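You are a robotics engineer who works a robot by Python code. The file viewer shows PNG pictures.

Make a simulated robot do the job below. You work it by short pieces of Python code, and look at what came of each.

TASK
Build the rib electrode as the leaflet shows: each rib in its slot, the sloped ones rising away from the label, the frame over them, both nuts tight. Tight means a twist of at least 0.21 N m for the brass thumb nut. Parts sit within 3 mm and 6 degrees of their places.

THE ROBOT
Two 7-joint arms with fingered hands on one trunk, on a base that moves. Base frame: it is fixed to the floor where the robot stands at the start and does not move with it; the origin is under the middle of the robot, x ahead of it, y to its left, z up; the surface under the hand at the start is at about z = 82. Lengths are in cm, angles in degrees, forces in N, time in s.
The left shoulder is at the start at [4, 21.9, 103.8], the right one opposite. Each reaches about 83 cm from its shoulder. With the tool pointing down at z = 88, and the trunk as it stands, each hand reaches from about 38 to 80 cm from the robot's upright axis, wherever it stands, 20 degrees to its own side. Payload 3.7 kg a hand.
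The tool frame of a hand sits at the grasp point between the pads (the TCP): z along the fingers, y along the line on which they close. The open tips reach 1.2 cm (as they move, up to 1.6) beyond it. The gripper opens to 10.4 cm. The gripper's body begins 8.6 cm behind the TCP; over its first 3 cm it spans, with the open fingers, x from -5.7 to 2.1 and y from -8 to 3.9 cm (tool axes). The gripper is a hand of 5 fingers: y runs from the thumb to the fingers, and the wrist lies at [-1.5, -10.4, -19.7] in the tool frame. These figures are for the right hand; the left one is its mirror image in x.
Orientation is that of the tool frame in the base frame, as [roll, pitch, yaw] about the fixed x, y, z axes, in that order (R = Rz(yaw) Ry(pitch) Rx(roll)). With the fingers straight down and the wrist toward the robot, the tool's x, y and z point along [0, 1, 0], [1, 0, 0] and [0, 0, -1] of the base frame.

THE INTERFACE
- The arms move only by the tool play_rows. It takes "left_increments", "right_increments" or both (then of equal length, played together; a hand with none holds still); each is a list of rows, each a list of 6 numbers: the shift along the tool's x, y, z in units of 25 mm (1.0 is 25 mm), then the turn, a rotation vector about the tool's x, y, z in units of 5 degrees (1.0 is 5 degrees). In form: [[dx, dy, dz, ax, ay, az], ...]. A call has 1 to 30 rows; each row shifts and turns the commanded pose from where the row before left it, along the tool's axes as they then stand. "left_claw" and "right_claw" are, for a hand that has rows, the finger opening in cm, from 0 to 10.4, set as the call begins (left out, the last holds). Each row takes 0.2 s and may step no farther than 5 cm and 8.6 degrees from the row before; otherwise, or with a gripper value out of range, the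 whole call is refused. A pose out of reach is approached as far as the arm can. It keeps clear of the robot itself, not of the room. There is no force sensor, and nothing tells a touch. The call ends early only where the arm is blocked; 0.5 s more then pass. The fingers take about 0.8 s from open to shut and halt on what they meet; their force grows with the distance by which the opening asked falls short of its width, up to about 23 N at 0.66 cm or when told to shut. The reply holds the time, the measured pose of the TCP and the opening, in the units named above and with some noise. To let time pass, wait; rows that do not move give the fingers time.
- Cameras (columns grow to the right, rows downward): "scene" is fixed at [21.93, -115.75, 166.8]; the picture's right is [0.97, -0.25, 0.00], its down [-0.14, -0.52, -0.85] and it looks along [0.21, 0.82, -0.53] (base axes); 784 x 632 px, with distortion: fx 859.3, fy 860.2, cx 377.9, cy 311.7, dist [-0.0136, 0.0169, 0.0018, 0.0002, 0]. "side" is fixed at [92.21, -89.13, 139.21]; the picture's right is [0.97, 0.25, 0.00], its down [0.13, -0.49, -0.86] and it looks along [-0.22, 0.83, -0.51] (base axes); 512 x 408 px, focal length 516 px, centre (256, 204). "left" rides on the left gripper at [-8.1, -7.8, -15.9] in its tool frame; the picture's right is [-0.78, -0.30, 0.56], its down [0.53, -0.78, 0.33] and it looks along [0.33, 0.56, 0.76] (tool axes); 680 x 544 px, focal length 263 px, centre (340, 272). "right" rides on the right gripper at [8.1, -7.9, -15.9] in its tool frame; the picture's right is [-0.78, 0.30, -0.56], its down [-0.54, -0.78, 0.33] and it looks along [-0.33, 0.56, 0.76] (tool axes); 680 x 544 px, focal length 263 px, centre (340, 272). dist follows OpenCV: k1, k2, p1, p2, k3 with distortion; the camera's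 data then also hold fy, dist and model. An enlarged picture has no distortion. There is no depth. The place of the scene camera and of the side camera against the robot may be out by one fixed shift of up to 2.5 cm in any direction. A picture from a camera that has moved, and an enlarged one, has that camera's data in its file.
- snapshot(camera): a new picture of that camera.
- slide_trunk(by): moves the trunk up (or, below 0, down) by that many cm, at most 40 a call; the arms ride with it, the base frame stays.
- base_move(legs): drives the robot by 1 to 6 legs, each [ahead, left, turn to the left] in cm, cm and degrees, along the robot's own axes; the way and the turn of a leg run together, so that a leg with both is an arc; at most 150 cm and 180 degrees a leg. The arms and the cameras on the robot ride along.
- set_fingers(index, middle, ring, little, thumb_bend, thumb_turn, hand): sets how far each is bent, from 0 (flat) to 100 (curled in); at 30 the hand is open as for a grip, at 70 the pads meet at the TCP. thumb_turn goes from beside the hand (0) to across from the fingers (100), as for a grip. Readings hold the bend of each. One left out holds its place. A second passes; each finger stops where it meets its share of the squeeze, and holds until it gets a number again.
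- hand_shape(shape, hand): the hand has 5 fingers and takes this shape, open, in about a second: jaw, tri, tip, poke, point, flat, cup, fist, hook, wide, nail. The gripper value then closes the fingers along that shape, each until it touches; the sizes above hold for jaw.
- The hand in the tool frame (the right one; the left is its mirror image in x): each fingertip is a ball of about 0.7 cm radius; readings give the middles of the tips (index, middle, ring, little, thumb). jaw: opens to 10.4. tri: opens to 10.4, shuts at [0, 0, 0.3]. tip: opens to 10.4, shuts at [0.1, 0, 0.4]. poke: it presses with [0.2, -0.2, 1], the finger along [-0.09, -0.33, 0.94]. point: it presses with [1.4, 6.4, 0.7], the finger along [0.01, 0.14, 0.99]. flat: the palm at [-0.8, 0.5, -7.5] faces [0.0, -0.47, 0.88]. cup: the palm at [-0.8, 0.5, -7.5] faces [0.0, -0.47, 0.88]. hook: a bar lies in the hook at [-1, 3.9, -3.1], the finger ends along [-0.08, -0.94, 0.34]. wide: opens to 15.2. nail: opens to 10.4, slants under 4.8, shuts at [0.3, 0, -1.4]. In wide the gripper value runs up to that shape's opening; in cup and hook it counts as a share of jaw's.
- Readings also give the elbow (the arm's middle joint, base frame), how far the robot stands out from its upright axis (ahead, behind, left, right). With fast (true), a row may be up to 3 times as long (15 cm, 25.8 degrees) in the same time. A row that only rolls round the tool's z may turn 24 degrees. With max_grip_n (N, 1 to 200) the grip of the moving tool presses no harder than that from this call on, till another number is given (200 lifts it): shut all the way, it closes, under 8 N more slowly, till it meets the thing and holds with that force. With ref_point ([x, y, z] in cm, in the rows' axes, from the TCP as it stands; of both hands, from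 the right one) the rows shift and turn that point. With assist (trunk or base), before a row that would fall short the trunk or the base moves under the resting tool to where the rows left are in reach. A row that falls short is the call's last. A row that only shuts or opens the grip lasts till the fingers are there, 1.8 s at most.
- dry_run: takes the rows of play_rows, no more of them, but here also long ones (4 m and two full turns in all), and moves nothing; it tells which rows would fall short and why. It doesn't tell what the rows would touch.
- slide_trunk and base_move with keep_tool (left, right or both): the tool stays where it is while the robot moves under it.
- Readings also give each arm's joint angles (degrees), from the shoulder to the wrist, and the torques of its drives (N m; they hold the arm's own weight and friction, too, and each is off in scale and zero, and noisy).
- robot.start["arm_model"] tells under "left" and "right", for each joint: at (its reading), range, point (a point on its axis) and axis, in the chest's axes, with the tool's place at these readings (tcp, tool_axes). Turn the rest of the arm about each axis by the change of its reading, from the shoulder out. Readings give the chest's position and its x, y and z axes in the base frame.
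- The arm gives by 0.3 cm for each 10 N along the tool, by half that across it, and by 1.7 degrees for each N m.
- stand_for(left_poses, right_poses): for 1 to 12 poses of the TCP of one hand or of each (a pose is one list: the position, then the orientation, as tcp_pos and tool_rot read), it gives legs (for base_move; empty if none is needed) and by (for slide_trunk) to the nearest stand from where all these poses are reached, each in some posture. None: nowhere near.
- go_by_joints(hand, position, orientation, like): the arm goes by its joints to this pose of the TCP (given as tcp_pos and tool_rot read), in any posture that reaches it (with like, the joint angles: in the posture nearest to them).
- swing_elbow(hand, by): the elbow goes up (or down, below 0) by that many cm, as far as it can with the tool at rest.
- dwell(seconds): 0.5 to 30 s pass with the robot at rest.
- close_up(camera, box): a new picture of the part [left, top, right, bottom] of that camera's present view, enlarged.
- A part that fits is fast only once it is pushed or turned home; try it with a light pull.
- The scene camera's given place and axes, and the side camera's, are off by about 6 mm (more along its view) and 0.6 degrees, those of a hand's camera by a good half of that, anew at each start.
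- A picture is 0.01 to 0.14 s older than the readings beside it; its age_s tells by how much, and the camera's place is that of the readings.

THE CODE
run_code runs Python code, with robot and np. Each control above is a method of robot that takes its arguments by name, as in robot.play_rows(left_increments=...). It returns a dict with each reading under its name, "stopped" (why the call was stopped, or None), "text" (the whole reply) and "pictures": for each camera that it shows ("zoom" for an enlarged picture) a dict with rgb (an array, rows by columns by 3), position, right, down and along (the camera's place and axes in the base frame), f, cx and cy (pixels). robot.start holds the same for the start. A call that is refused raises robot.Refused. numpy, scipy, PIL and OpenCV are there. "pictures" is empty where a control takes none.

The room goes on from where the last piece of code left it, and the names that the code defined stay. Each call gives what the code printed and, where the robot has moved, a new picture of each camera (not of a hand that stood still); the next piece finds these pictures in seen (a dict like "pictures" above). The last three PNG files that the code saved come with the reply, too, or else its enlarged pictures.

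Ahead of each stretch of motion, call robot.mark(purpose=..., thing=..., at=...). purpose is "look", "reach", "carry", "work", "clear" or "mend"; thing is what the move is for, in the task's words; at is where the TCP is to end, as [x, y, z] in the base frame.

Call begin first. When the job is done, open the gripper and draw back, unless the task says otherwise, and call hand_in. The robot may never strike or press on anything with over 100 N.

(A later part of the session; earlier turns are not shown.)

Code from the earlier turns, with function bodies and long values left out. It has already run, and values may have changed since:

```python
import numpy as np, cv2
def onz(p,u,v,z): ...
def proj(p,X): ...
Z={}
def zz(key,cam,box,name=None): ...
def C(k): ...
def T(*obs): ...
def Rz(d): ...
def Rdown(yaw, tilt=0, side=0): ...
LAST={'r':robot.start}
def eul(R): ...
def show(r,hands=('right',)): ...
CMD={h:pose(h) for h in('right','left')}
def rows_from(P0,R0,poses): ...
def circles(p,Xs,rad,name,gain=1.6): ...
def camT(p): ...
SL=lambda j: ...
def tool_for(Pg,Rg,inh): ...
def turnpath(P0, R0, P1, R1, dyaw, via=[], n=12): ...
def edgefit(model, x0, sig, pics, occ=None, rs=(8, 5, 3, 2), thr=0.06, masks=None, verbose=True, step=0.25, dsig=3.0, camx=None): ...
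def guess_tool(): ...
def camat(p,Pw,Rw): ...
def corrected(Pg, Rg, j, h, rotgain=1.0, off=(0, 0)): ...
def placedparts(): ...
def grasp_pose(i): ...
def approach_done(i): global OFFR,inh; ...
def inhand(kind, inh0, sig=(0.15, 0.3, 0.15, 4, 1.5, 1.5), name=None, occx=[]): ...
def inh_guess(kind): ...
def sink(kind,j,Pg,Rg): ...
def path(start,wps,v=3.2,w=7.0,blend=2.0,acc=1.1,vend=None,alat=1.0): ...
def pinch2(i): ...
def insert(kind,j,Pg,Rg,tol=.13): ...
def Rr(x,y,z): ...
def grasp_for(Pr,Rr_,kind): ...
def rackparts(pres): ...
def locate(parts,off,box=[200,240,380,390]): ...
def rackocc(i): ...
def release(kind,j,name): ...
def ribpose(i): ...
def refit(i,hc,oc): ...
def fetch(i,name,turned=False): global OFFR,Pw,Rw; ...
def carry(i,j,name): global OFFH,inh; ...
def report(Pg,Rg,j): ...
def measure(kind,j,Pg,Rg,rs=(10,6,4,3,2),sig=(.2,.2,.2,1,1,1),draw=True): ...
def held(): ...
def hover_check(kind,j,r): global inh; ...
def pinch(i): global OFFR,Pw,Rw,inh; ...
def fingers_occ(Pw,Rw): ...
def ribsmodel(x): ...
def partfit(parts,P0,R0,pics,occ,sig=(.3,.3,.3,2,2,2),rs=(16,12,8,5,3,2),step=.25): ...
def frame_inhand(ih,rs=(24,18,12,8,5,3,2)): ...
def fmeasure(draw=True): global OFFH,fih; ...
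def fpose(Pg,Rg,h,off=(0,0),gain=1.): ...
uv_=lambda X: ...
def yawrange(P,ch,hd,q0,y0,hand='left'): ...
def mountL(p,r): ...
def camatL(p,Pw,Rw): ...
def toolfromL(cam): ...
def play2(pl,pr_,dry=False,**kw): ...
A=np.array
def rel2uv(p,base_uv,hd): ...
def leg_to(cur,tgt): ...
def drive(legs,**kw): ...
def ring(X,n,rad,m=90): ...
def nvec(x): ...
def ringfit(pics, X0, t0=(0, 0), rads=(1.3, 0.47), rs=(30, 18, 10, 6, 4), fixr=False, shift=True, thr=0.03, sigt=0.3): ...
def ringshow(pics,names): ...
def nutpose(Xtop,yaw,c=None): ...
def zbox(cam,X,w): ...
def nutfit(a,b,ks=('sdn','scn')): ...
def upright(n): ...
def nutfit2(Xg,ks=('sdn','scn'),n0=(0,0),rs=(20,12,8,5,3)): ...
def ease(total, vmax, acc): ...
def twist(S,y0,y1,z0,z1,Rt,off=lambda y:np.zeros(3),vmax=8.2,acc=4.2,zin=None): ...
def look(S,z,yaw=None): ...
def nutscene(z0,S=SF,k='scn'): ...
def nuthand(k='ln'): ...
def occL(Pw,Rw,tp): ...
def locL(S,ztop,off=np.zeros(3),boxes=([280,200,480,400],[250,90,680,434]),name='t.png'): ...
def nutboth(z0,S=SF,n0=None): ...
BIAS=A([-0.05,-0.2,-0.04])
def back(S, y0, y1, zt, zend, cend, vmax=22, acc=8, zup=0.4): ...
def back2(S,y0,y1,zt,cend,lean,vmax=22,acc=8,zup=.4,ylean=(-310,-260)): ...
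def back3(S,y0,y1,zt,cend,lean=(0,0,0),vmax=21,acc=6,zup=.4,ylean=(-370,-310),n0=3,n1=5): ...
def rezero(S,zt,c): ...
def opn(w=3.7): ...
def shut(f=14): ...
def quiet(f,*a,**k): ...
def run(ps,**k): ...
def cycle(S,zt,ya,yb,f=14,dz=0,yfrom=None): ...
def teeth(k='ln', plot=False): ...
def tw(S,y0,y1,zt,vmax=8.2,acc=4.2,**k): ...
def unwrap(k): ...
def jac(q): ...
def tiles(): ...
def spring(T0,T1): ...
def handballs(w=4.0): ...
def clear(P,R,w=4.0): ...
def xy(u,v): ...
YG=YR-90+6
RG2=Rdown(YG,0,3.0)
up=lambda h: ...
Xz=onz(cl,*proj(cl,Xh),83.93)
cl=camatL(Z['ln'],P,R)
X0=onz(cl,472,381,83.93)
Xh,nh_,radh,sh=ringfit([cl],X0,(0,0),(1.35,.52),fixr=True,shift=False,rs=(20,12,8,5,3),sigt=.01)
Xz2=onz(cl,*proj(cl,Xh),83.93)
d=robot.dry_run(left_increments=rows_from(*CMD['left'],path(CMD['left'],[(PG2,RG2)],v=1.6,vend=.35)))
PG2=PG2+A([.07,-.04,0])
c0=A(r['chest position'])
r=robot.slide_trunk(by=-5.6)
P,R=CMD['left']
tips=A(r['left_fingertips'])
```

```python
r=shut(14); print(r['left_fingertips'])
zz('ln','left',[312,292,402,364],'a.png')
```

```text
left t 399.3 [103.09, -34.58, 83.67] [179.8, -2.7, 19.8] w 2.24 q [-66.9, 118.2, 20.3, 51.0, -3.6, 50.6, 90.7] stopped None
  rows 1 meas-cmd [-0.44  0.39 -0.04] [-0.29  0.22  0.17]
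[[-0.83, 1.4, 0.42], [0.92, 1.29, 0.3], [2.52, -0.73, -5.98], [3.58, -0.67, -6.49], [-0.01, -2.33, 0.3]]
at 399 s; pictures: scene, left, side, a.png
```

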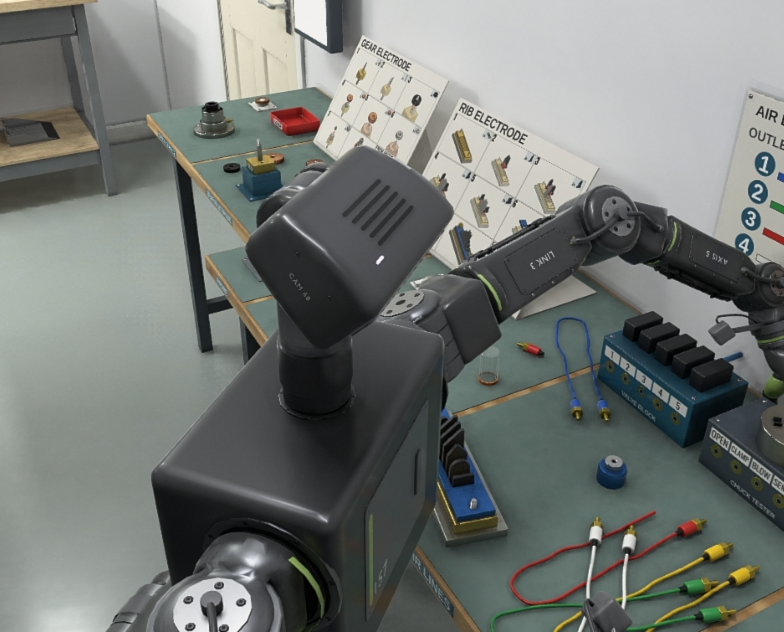

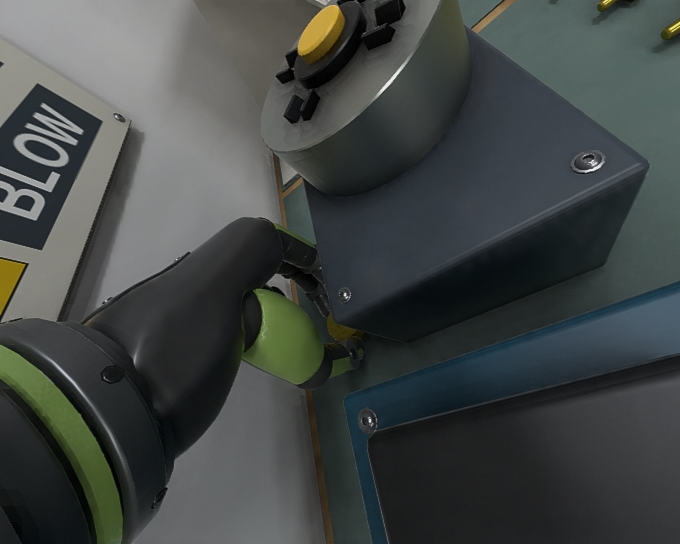

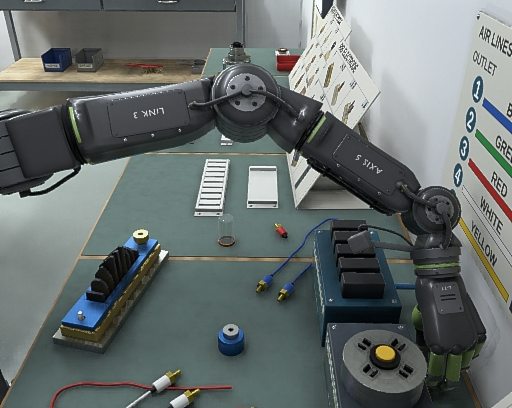

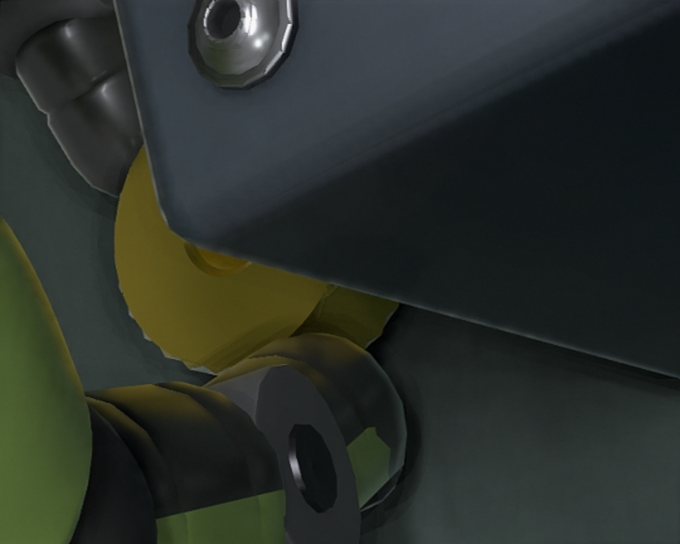

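```python
SN=A([52.55,-39.95,87.51])
robot.mark(purpose='carry',thing='second brass thumb nut',at=[52.7,-39.9,88.6])
r=robot.slide_trunk(by=5.6); show(r,('left',))
for h in ('left','right'): CMD[h]=(CMD[h][0]+[0,0,5.6],CMD[h][1])
D2=(-5.4,-63.6,-42); Cn=(29.5,-52.6,-35.2)
rel=Rz(42)@(A([SN[0]+.2,SN[1]+.1,100.5])-[D2[0],D2[1],0]); Pp=A([Cn[0],Cn[1],0])+Rz(Cn[2])@rel; yp=25+42-35.2; print(Pp,uv_(Pp),yp)
P0=CMD['left'][0]
wp=[(PG2+RG2@A([0,0,-13.5]),RG2),(np.r_[xy(89.3,-57),101.5],Rdown(YG+8,0,2)),(np.r_[xy(83,-50),102.],Rdown(-20)),(Pp,Rdown(yp))]
ps=path(CMD['left'],wp,v=3.0,w=7.8,blend=3)
print(len(ps),[min(clear(a,b,2.2).values()) for a,b in ps])
r=run(ps); print(r['left_fingertips'],r['left_elbow'])
```

```text
left t 400.6 [103.24, -34.64, 89.36] [179.8, -2.7, 19.8] w 2.0 q [-66.8, 118.0, 20.8, 51.2, -4.4, 50.5, 91.0] stopped None
[ 84.43 -22.13 100.5 ] [ 76.84 -41.39 100.5 ] 31.799999999999997
20 [0.6, 0.8, 1.1, 1.5, 2.5, 3.3, 3.9, 4.9, 6.0, 7.3, 7.4, 7.3, 7.2, 7.0, 6.7, 6.5, 6.3, 6.1, 6.0, 6.0]
left hand would fall short: row 15, 16, 17, 18, 19 (row 15: joint 2, 7 at its end (1 is at the shoulder); short by 1.5 cm and 7.0 degrees; another posture of the arm reaches the last pose; with assist the robot looks for a place from which the rows are in reach)
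Traceback (most recent call last):
  File "code157", line 12, in <module>
    r=run(ps); print(r['left_fingertips'],r['left_elbow'])
  File "code129", line 11, in run
    if 'every row' not in d['text']: print(d['text'].split('\n')[0]); raise RuntimeError('reach')
                                                                      ^^^^^^^^^^^^^^^^^^^^^^^^^^^
RuntimeError: reach
at 401 s; pictures: scene, right, left, side
```

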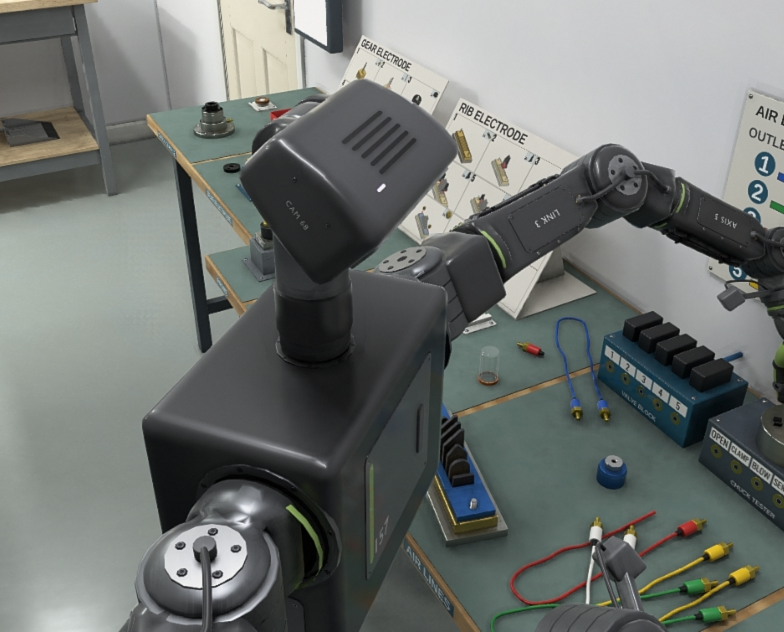

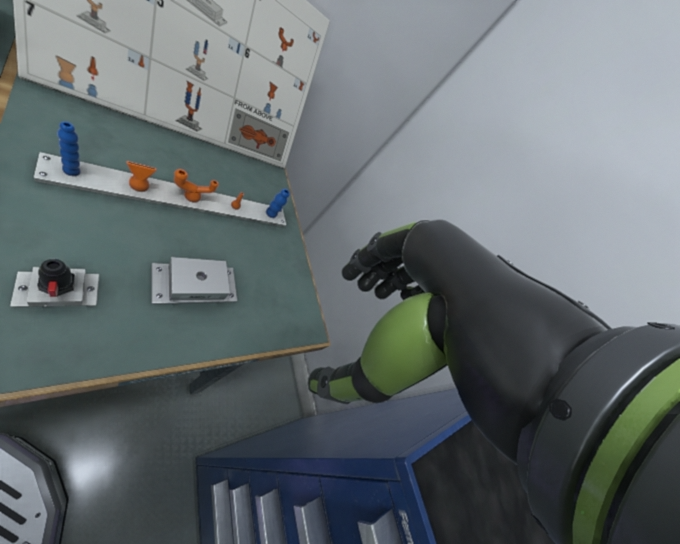

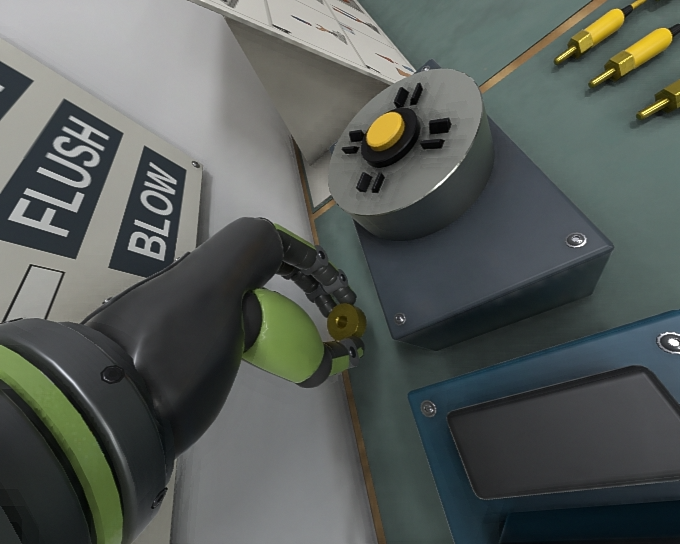

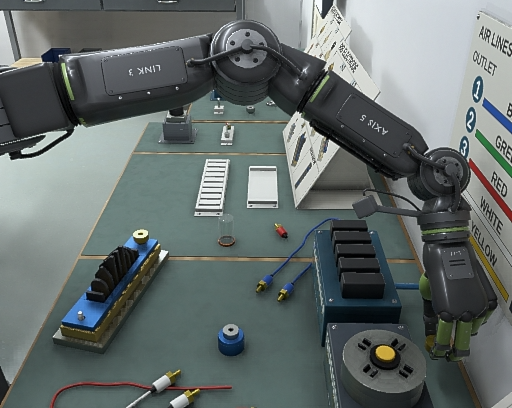

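```python
def outp(yp,z=99.5,pp=Pp):
    return path(CMD['left'],[(PG2+RG2@A([0,0,-13.5]),RG2),(np.r_[xy(89.3,-57),100.],Rdown(YG+6,0,2)),(np.r_[pp[:2],z],Rdown(yp))],v=3.0,w=7.8,blend=3)
for yp in (-45,-30,-15,0,15,31.8):
    ps=outp(yp); rows=rows_from(*CMD['left'],ps)
    # what follows after the drive is the same in the robot's own frame
    nxt=path(ps[-1],[(ps[-1][0]-[0,0,10.3],Rdown(31.8))],v=2.5,w=7.8)
    d=robot.dry_run(left_increments=(rows+rows_from(*ps[-1],nxt))[:30]); print(yp,len(ps),len(nxt),min(min(clear(a,b,2.2).values()) for a,b in ps[3:]),d['text'].split('\n')[0][:170])
```

```text
-45 14 12 1.5 every row is in reach
-30 14 10 1.5 every row is in reach
-15 14 8 1.5 every row is in reach
0 16 7 1.4 every row is in reach
15 18 7 1.5 every row is in reach
31.8 20 7 1.5 every row is in reach
at 401 s; pictures: scene, side
```

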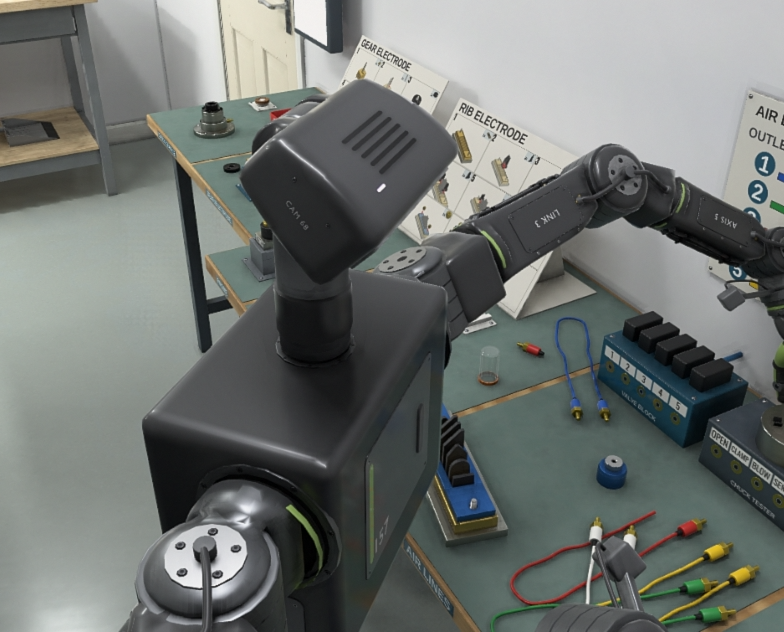

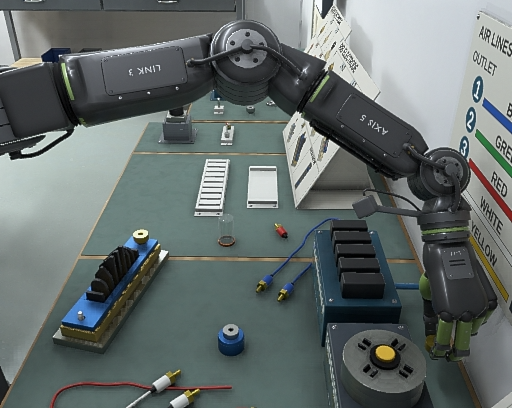

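```python
r=run(outp(-10)); print(r['left_fingertips'],r['left_elbow'])
t=A(r['left_fingertips']); assert 3.1<(t[0,1]+t[1,1])/2-t[4,1]<3.9
cur=LAST['r']['robot x, y, heading']; lg=leg_to(cur,D2); print(cur,lg)
r=drive([lg])
P=A(r['left_tcp_pos']); zz('sdn','side',zbox('side',P,50),'a.png'); zz('scn','scene',zbox('scene',P,60),'b.png'); zz('ln','left',[312,292,402,364],'c.png'); ch_,nh=nuthand()
```

```text
left t 404.4 [83.96, -21.88, 99.47] [-179.7, 0.1, 79.7] w 1.88 q [10.8, 142.5, -62.1, 119.2, -5.1, 4.4, 138.0] stopped None
  rows 15 meas-cmd [-0.47  0.25 -0.03] [-0.05  0.31 -0.3 ]
[[-0.87, 1.32, 0.41], [0.78, 1.4, 0.41], [2.5, -0.53, -6.56], [3.68, -0.59, -7.12], [-0.07, -2.2, 0.3]] [53.91, -17.85, 141.06]
[29.71, -53.18, -35.2] [np.float64(-20.95), np.float64(-30.07), -6.8]
left meas-cmd [ 0.3  -0.41  0.04] [-0.01  0.32 -0.3 ]
right meas-cmd [ 0.4  -0.61  0.07] [-0.04  0.36 -0.2 ]
[-6.22, -62.84, -41.8] None [-6.12, -62.82, 116.98]
left t 407.3 [52.0, -38.7, 99.54] [-179.7, 0.1, 73.1] w 1.96 q [10.8, 142.4, -62.1, 119.1, -5.1, 4.4, 138.0] stopped None
right t 407.3 [13.98, -104.97, 107.37] [170.3, 0.2, 63.0] w 7.16 q [90.6, 63.5, -71.5, 134.1, -115.4, 77.2, -123.0] stopped None
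hand cam [ 0.01 -0.08 -0.22] [2.4 1.9] 0.2
at 407 s; pictures: scene, right, left, side, a.png, b.png, c.png
```

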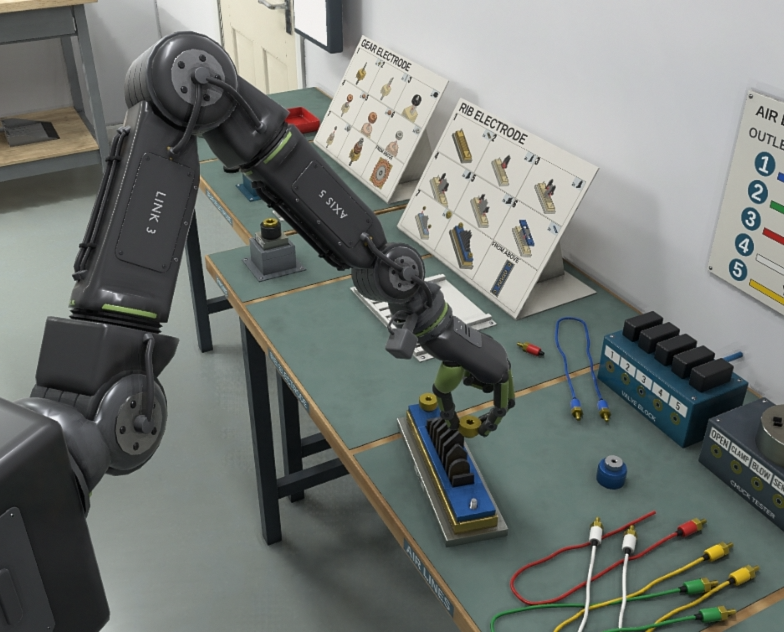

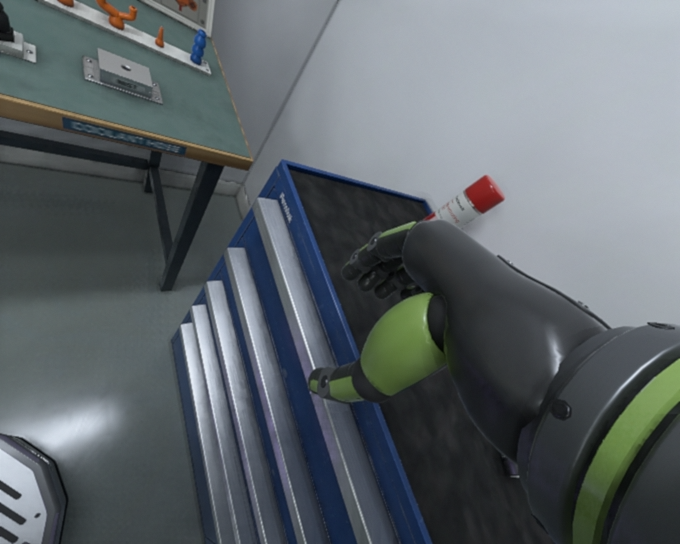

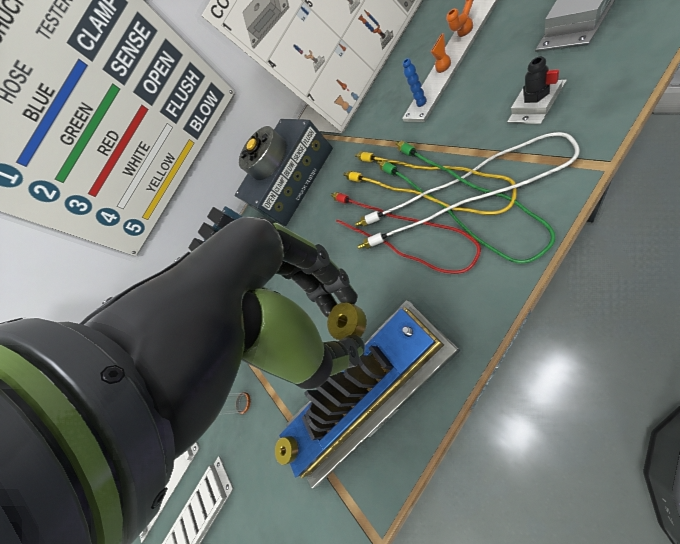

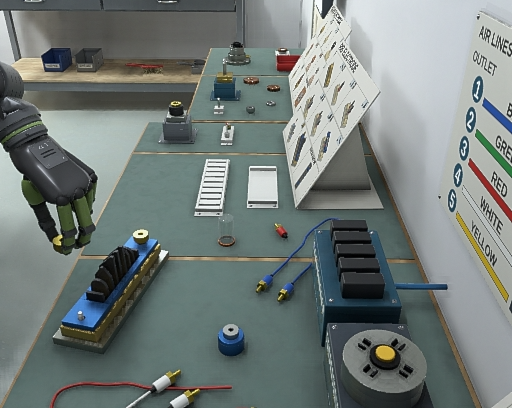

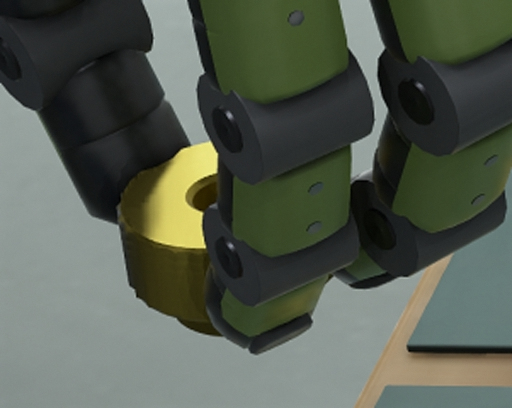

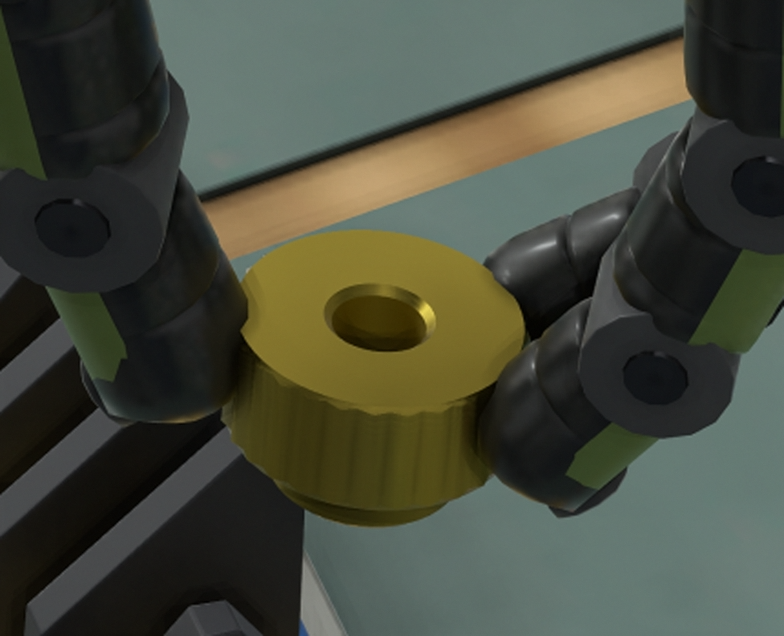

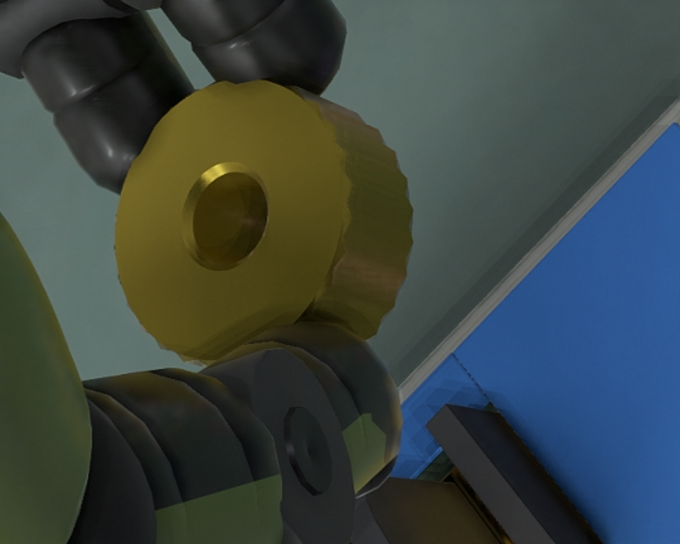

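```python
CMD['right']=(A([13.98,-104.97,107.37]),Rdown(-27,-10))
R=Rdown(-16.8); X0,e=T(('sdn',228,196),('scn',380,317)); print(X0,e)
X,n,rad,sh=ringfit([C('sdn'),C('scn')],X0,(R@nh)[:2],rads=(1.35,.52),fixr=True,rs=(12,8,5,3)); print(X,np.degrees(n[:2]),np.degrees((R@nh)[:2]),sh,ringfit.med)
cN=ch_+BIAS; CMD['left']=(X-R@cN,R); print(CMD['left'][0])
Rt=upright(Rdown(0)@nh)@Rdown(0); print(eul(Rt))
def npz(S,z,yaw): Ry=Rz(yaw)@Rt; return (A([S[0],S[1],z])-Ry@cN,Ry)
ps=path(CMD['left'],[npz(SN,93.5,22),npz(SN,89.95,25)],v=2.6,w=7.8,blend=2.5,vend=.5)
r=run(ps); print(r['left_joint torques'],[l for l in r['text'].split('\n') if 'allow' in l])
BX={c:zbox(c,SN+[0,0,1],w) for c,w in (('side',50),('scene',60))}
look(SN,90); ch_,nh=nuthand(); X,n=nutboth(89.9,SN); ringshow([C('sdn'),C('scn')],['sdn.png','scn.png'])
print(T(('stN',406,287),('stN2',256,167)))
```

```text
[ 51.73 -38.88  99.78] [0.01, 0.01]
[ 51.71 -38.9   99.82] [2.83 2.14] [2.5  1.78] [-0.36 -1.92  0.5   1.1 ] 0.05670867991245826
[ 51.99 -38.94  99.56]
[178.12  -2.42  90.04]
left t 410.1 [52.72, -39.57, 89.66] [178.3, -2.3, 114.7] w 2.0 q [-14.2, 130.3, -41.5, 124.0, 39.7, -40.8, 137.5] stopped None
  rows 10 meas-cmd [-0.07  0.21 -0.04] [-0.18  0.11 -0.33]
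[5.69, 11.87, 2.55, -1.53, -0.37, -0.64, 0.05] ["left joints allow a turn about the tool's z of: [360.0, -140.0]"]
[5.69, 11.87, 2.55, -1.53, -0.37, -0.64, 0.05] [[-0.84, 1.33, 0.43], [0.88, 1.28, 0.45]] [0.05, -2.2, 0.27]
hand cam [ 0.02 -0.12 -0.27] [0.9 2. ] 0.31
nut [ 52.47 -39.88  89.93] tilt [ 0.2 -0.9] sh [-0.94 -1.23  0.33  0.4 ] med 0.06
(array([ 52.56, -39.95,  87.51]), [0.01, 0.01])
at 410 s; pictures: scene, left, side, ln.png, sdn.png, scn.png
```

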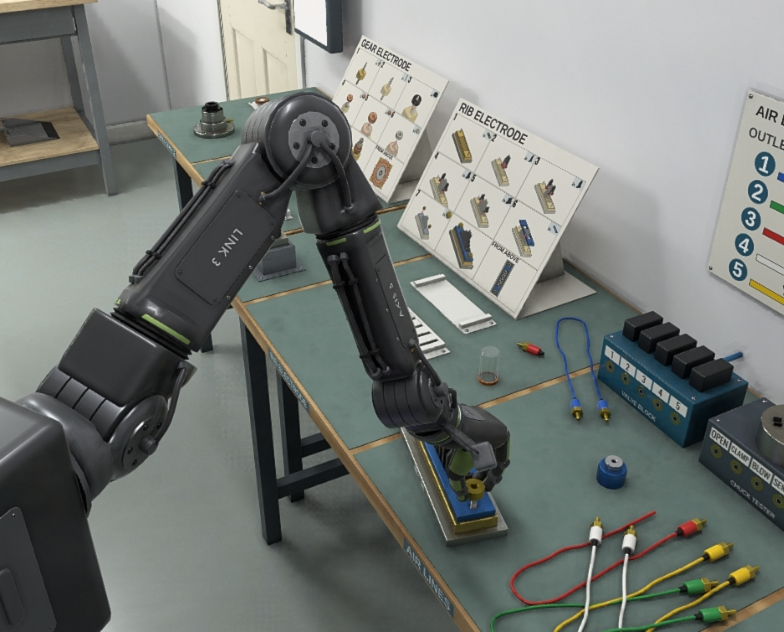

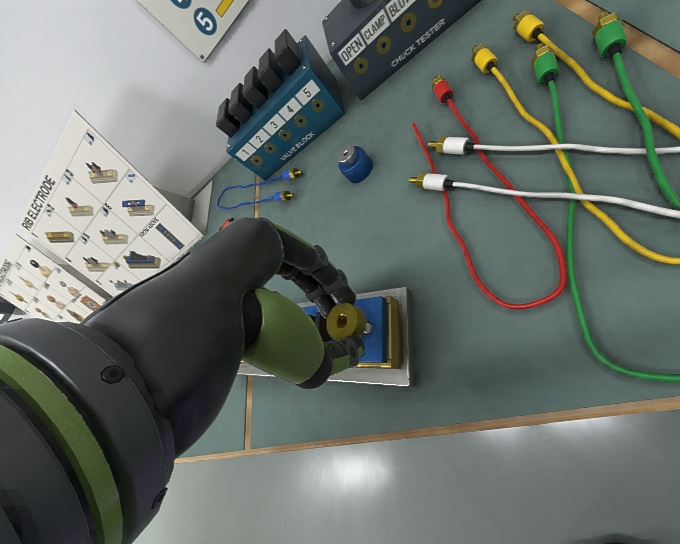

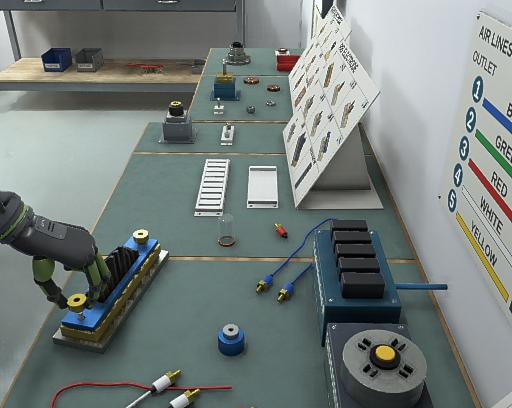

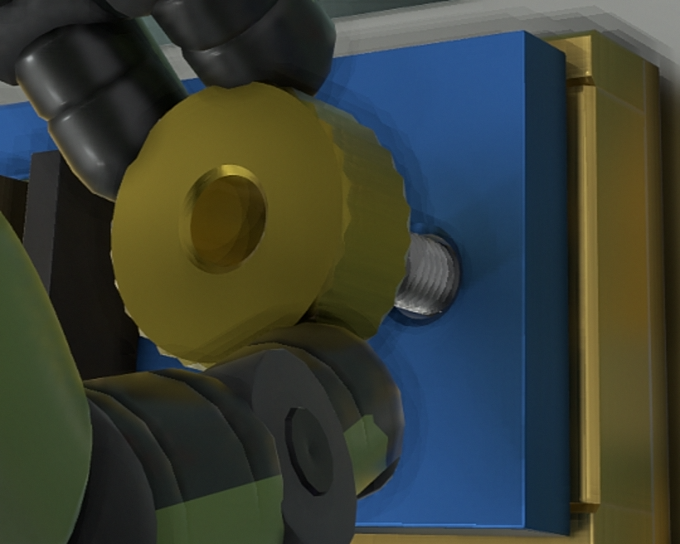

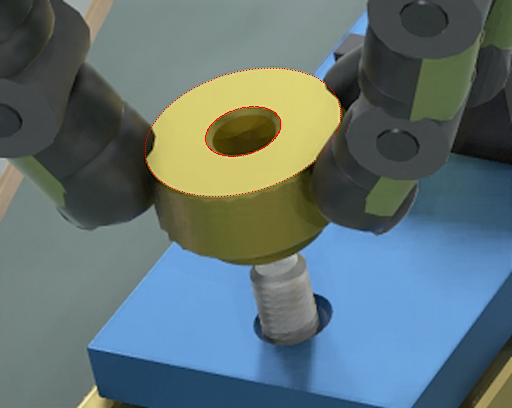

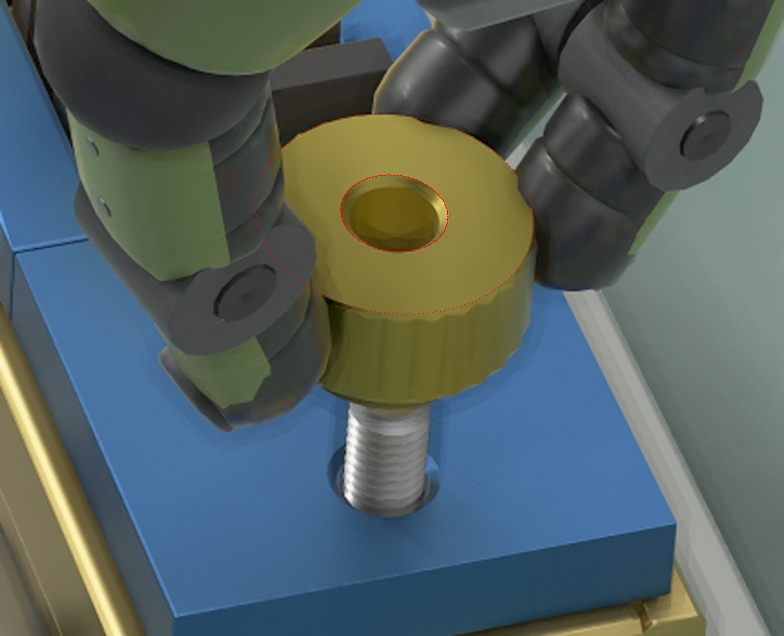

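```python
SN=A([52.56,-39.95,87.51]); cN=ch_+BIAS
R=CMD['left'][1]; CMD['left']=(X-R@cN,R); Rt=Rz(-25)@upright(n-[.004,0,0])@R
r=run([npz(SN,z,25) for z in (89.75,89.5,89.25,89.0,88.8,88.7)])
look(SN,90); ch_,nh=nuthand(); X,n=nutboth(88.75,SN); ringshow([C('sdn'),C('scn')],['sdn.png','scn.png'])
```

```text
left t 411.5 [52.87, -39.68, 88.34] [178.8, -1.8, 114.6] w 1.98 q [-14.9, 127.5, -41.0, 122.8, 38.3, -41.4, 137.6] stopped None
  rows 6 meas-cmd [ 0.03  0.1  -0.06] [ 0.05  0.3  -0.42]
[5.32, 11.96, 2.73, -1.21, -0.26, -0.66, 0.04] [[-0.84, 1.33, 0.43], [0.88, 1.28, 0.45]] [0.05, -2.2, 0.13]
hand cam [ 0.04 -0.11 -0.27] [1.6 1.6] 0.23
nut [ 52.56 -39.94  88.61] tilt [0.3 0.1] sh [-0.43 -0.69  0.39  0.83] med 0.03
at 412 s; pictures: scene, left, side, ln.png, sdn.png, scn.png
```

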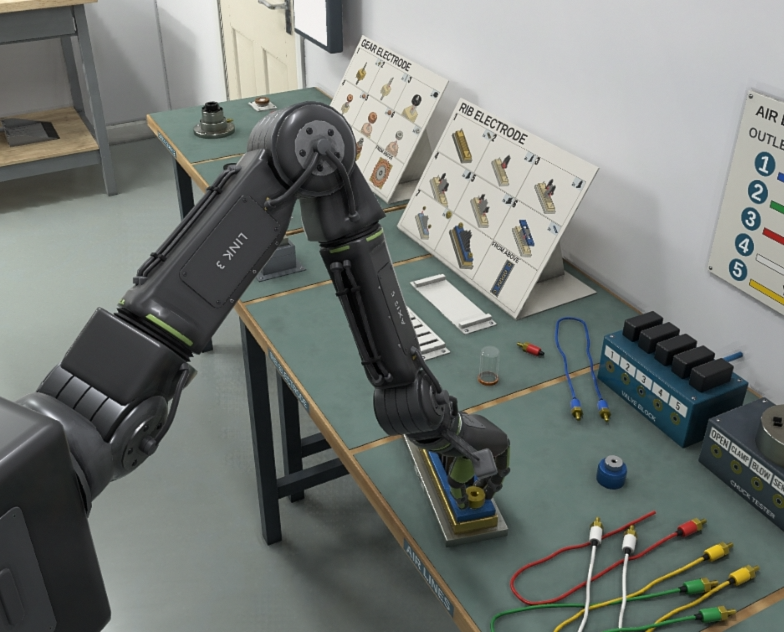

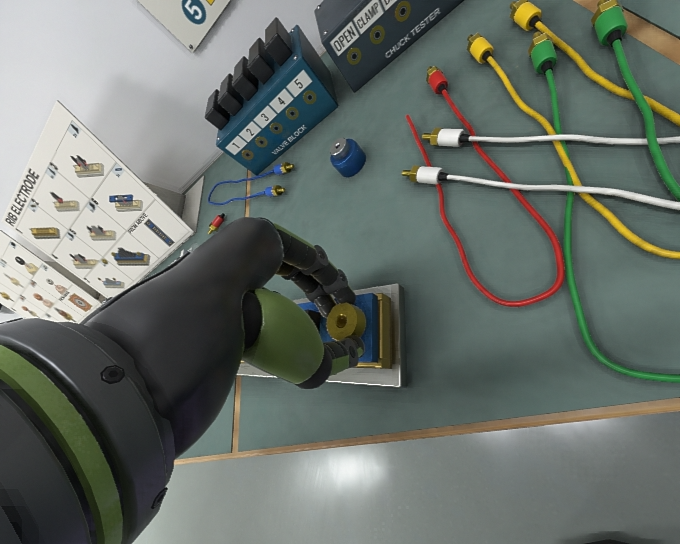

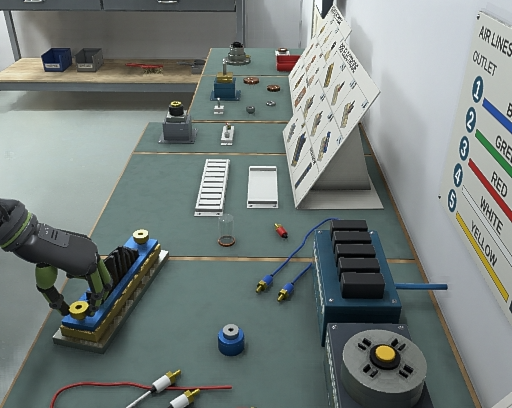

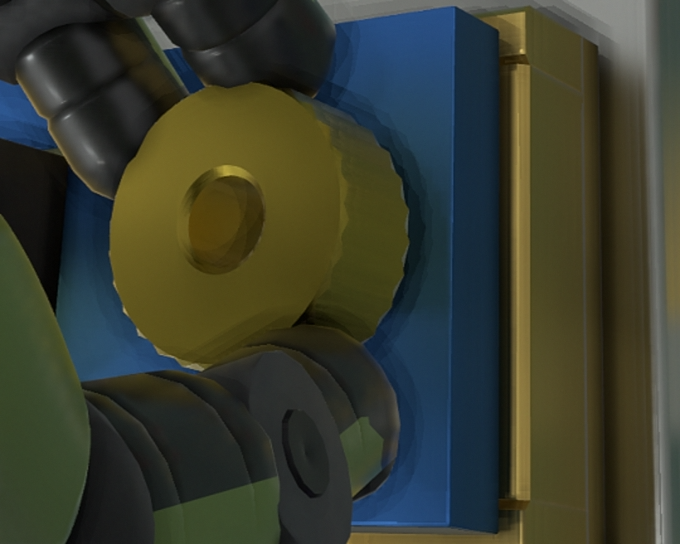

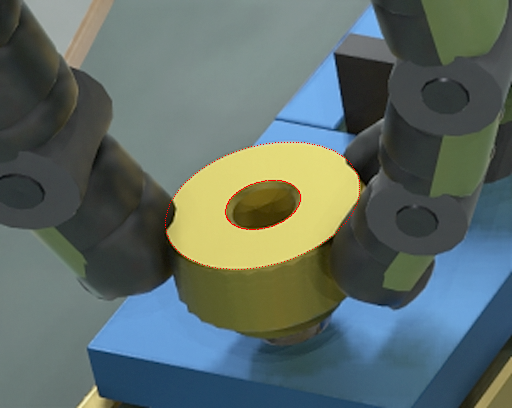

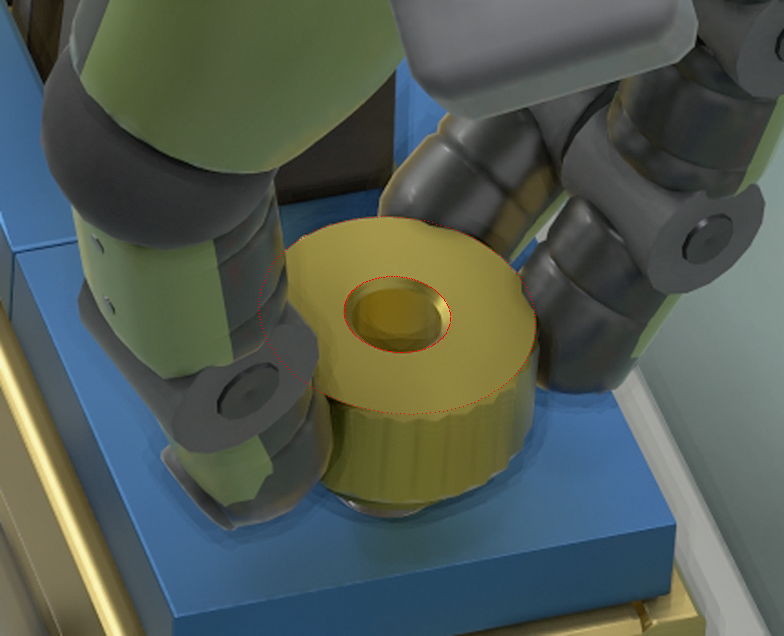

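```python
robot.mark(purpose='work',thing='second brass thumb nut',at=[52.7,-39.9,87.9])
cN=ch_+BIAS; R=CMD['left'][1]; CMD['left']=(X-R@cN,R)
r=run(twist(SN,25,-65,88.47,88.44,Rt,zin=88.61))
look(SN,90); ch_,nh=nuthand(); Y,ns=nutscene(88.55,SN); print(np.degrees(CMD['left'][1]@nh)[:2]); ringshow([C('scn')],['scn.png'])
```

```text
left t 414.3 [52.74, -39.98, 88.35] [178.6, -1.3, 24.5] w 2.0 q [40.2, 113.1, -79.8, 97.7, -22.9, 31.9, 97.1] stopped None
  rows 12 meas-cmd [0.03 0.25 0.21] [-0.09  0.32 -0.52]
[2.09, 10.13, 6.0, -1.3, 0.4, -0.25, -0.05] [[-0.79, 1.3, 0.29], [0.88, 1.28, 0.45]] [0.12, -2.14, 0.21]
hand cam [ 0.1  -0.1  -0.26] [1.3 1.6] 0.19
scn px [397.  316.4] on axis [ 52.56 -39.95  88.57] tilt [0.1 0.1] med 0.06
[-0.22 -0.24]
at 414 s; pictures: scene, left, side, sdn.png, ln.png, scn.png
```

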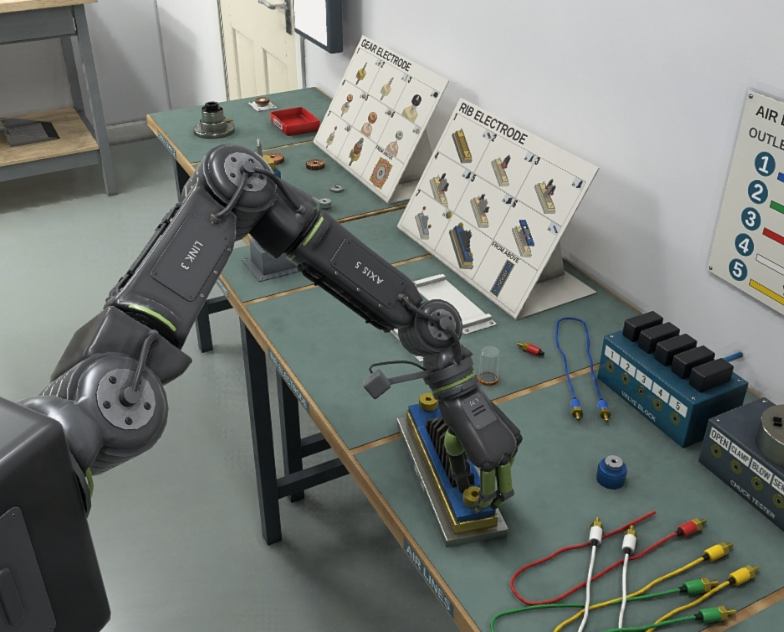

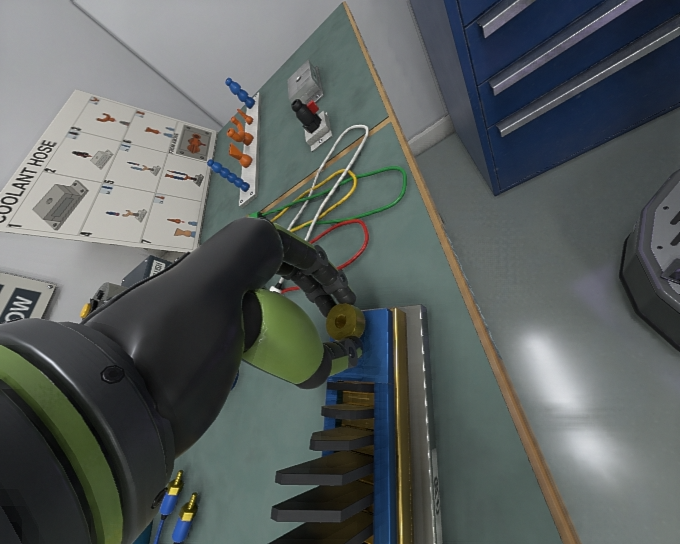

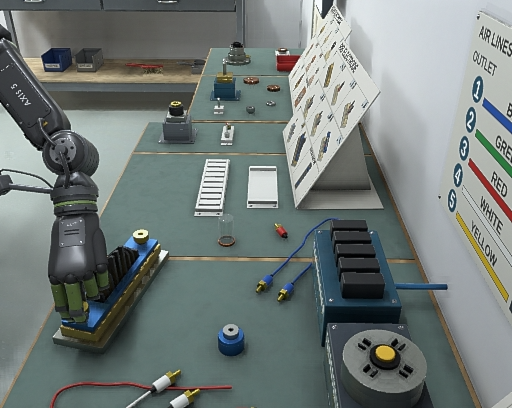

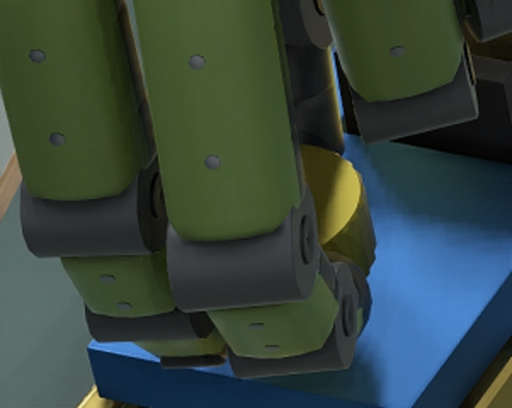

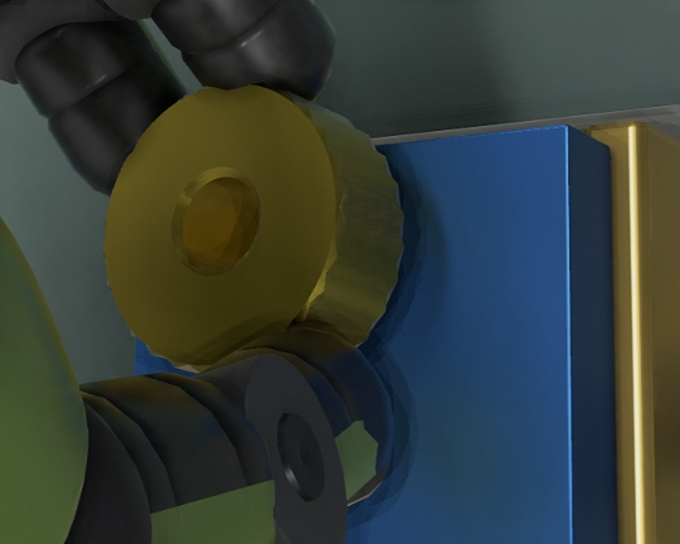

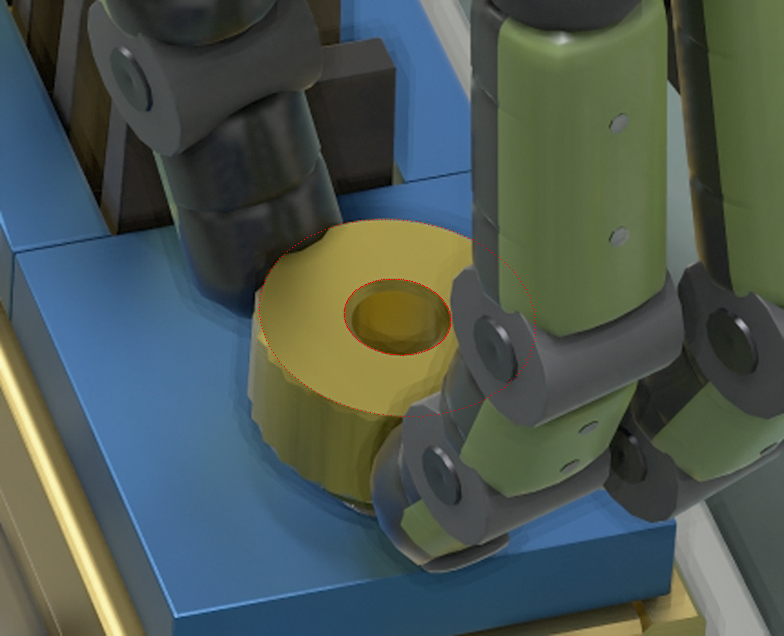

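```python
r=run(twist(SN,-65,-320,88.50,88.42,Rt,vmax=14,acc=5),fast=True); print(r['left_joint torques'],r['left_fingertips'])
r=quiet(opn); look(SN,88.5); ch_,nh=nuthand(); Y,_=nutscene(88.5,SN,k='sdn'); Y2,_=nutscene(88.5,SN); rezero(SN,Y[2]-.01,ch_+BIAS)
```

```text
left t 418.9 [52.84, -39.58, 88.24] [178.9, -2.0, 129.7] w 1.99 q [58.4, 102.4, -81.6, 121.0, -133.7, 80.9, -68.2] stopped None
  rows 21 meas-cmd [0.05 0.15 0.12] [ 0.06  0.51 -0.31]
[3.61, 7.15, 6.25, 1.16, -0.36, 0.31, 0.04] [[-0.79, 1.23, 0.47], [0.88, 1.28, 0.45], [2.5, -0.53, -6.56], [3.68, -0.59, -7.12], [-0.01, -2.18, 0.25]]
[3.13, 7.14, 5.94, 0.22, -0.71, 0.3, 0.04] [[-0.81, 2.55, 0.36], [0.96, 2.64, 0.38]] [0.03, -2.7, 0.25]
hand cam [-0.   -0.11 -0.44] [2.2 2.4] 0.33
sdn px [264.  210.5] on axis [ 52.56 -39.95  88.52] tilt [ 0.1 -0. ] med 0.01
scn px [396.7 323.1] on axis [ 52.56 -39.95  88.48] tilt [0.3 0.1] med 0.18
re-zero [-0.03  0.04 -0.08]
at 420 s; pictures: scene, left, side, sdn.png, scn.png, ln.png
```

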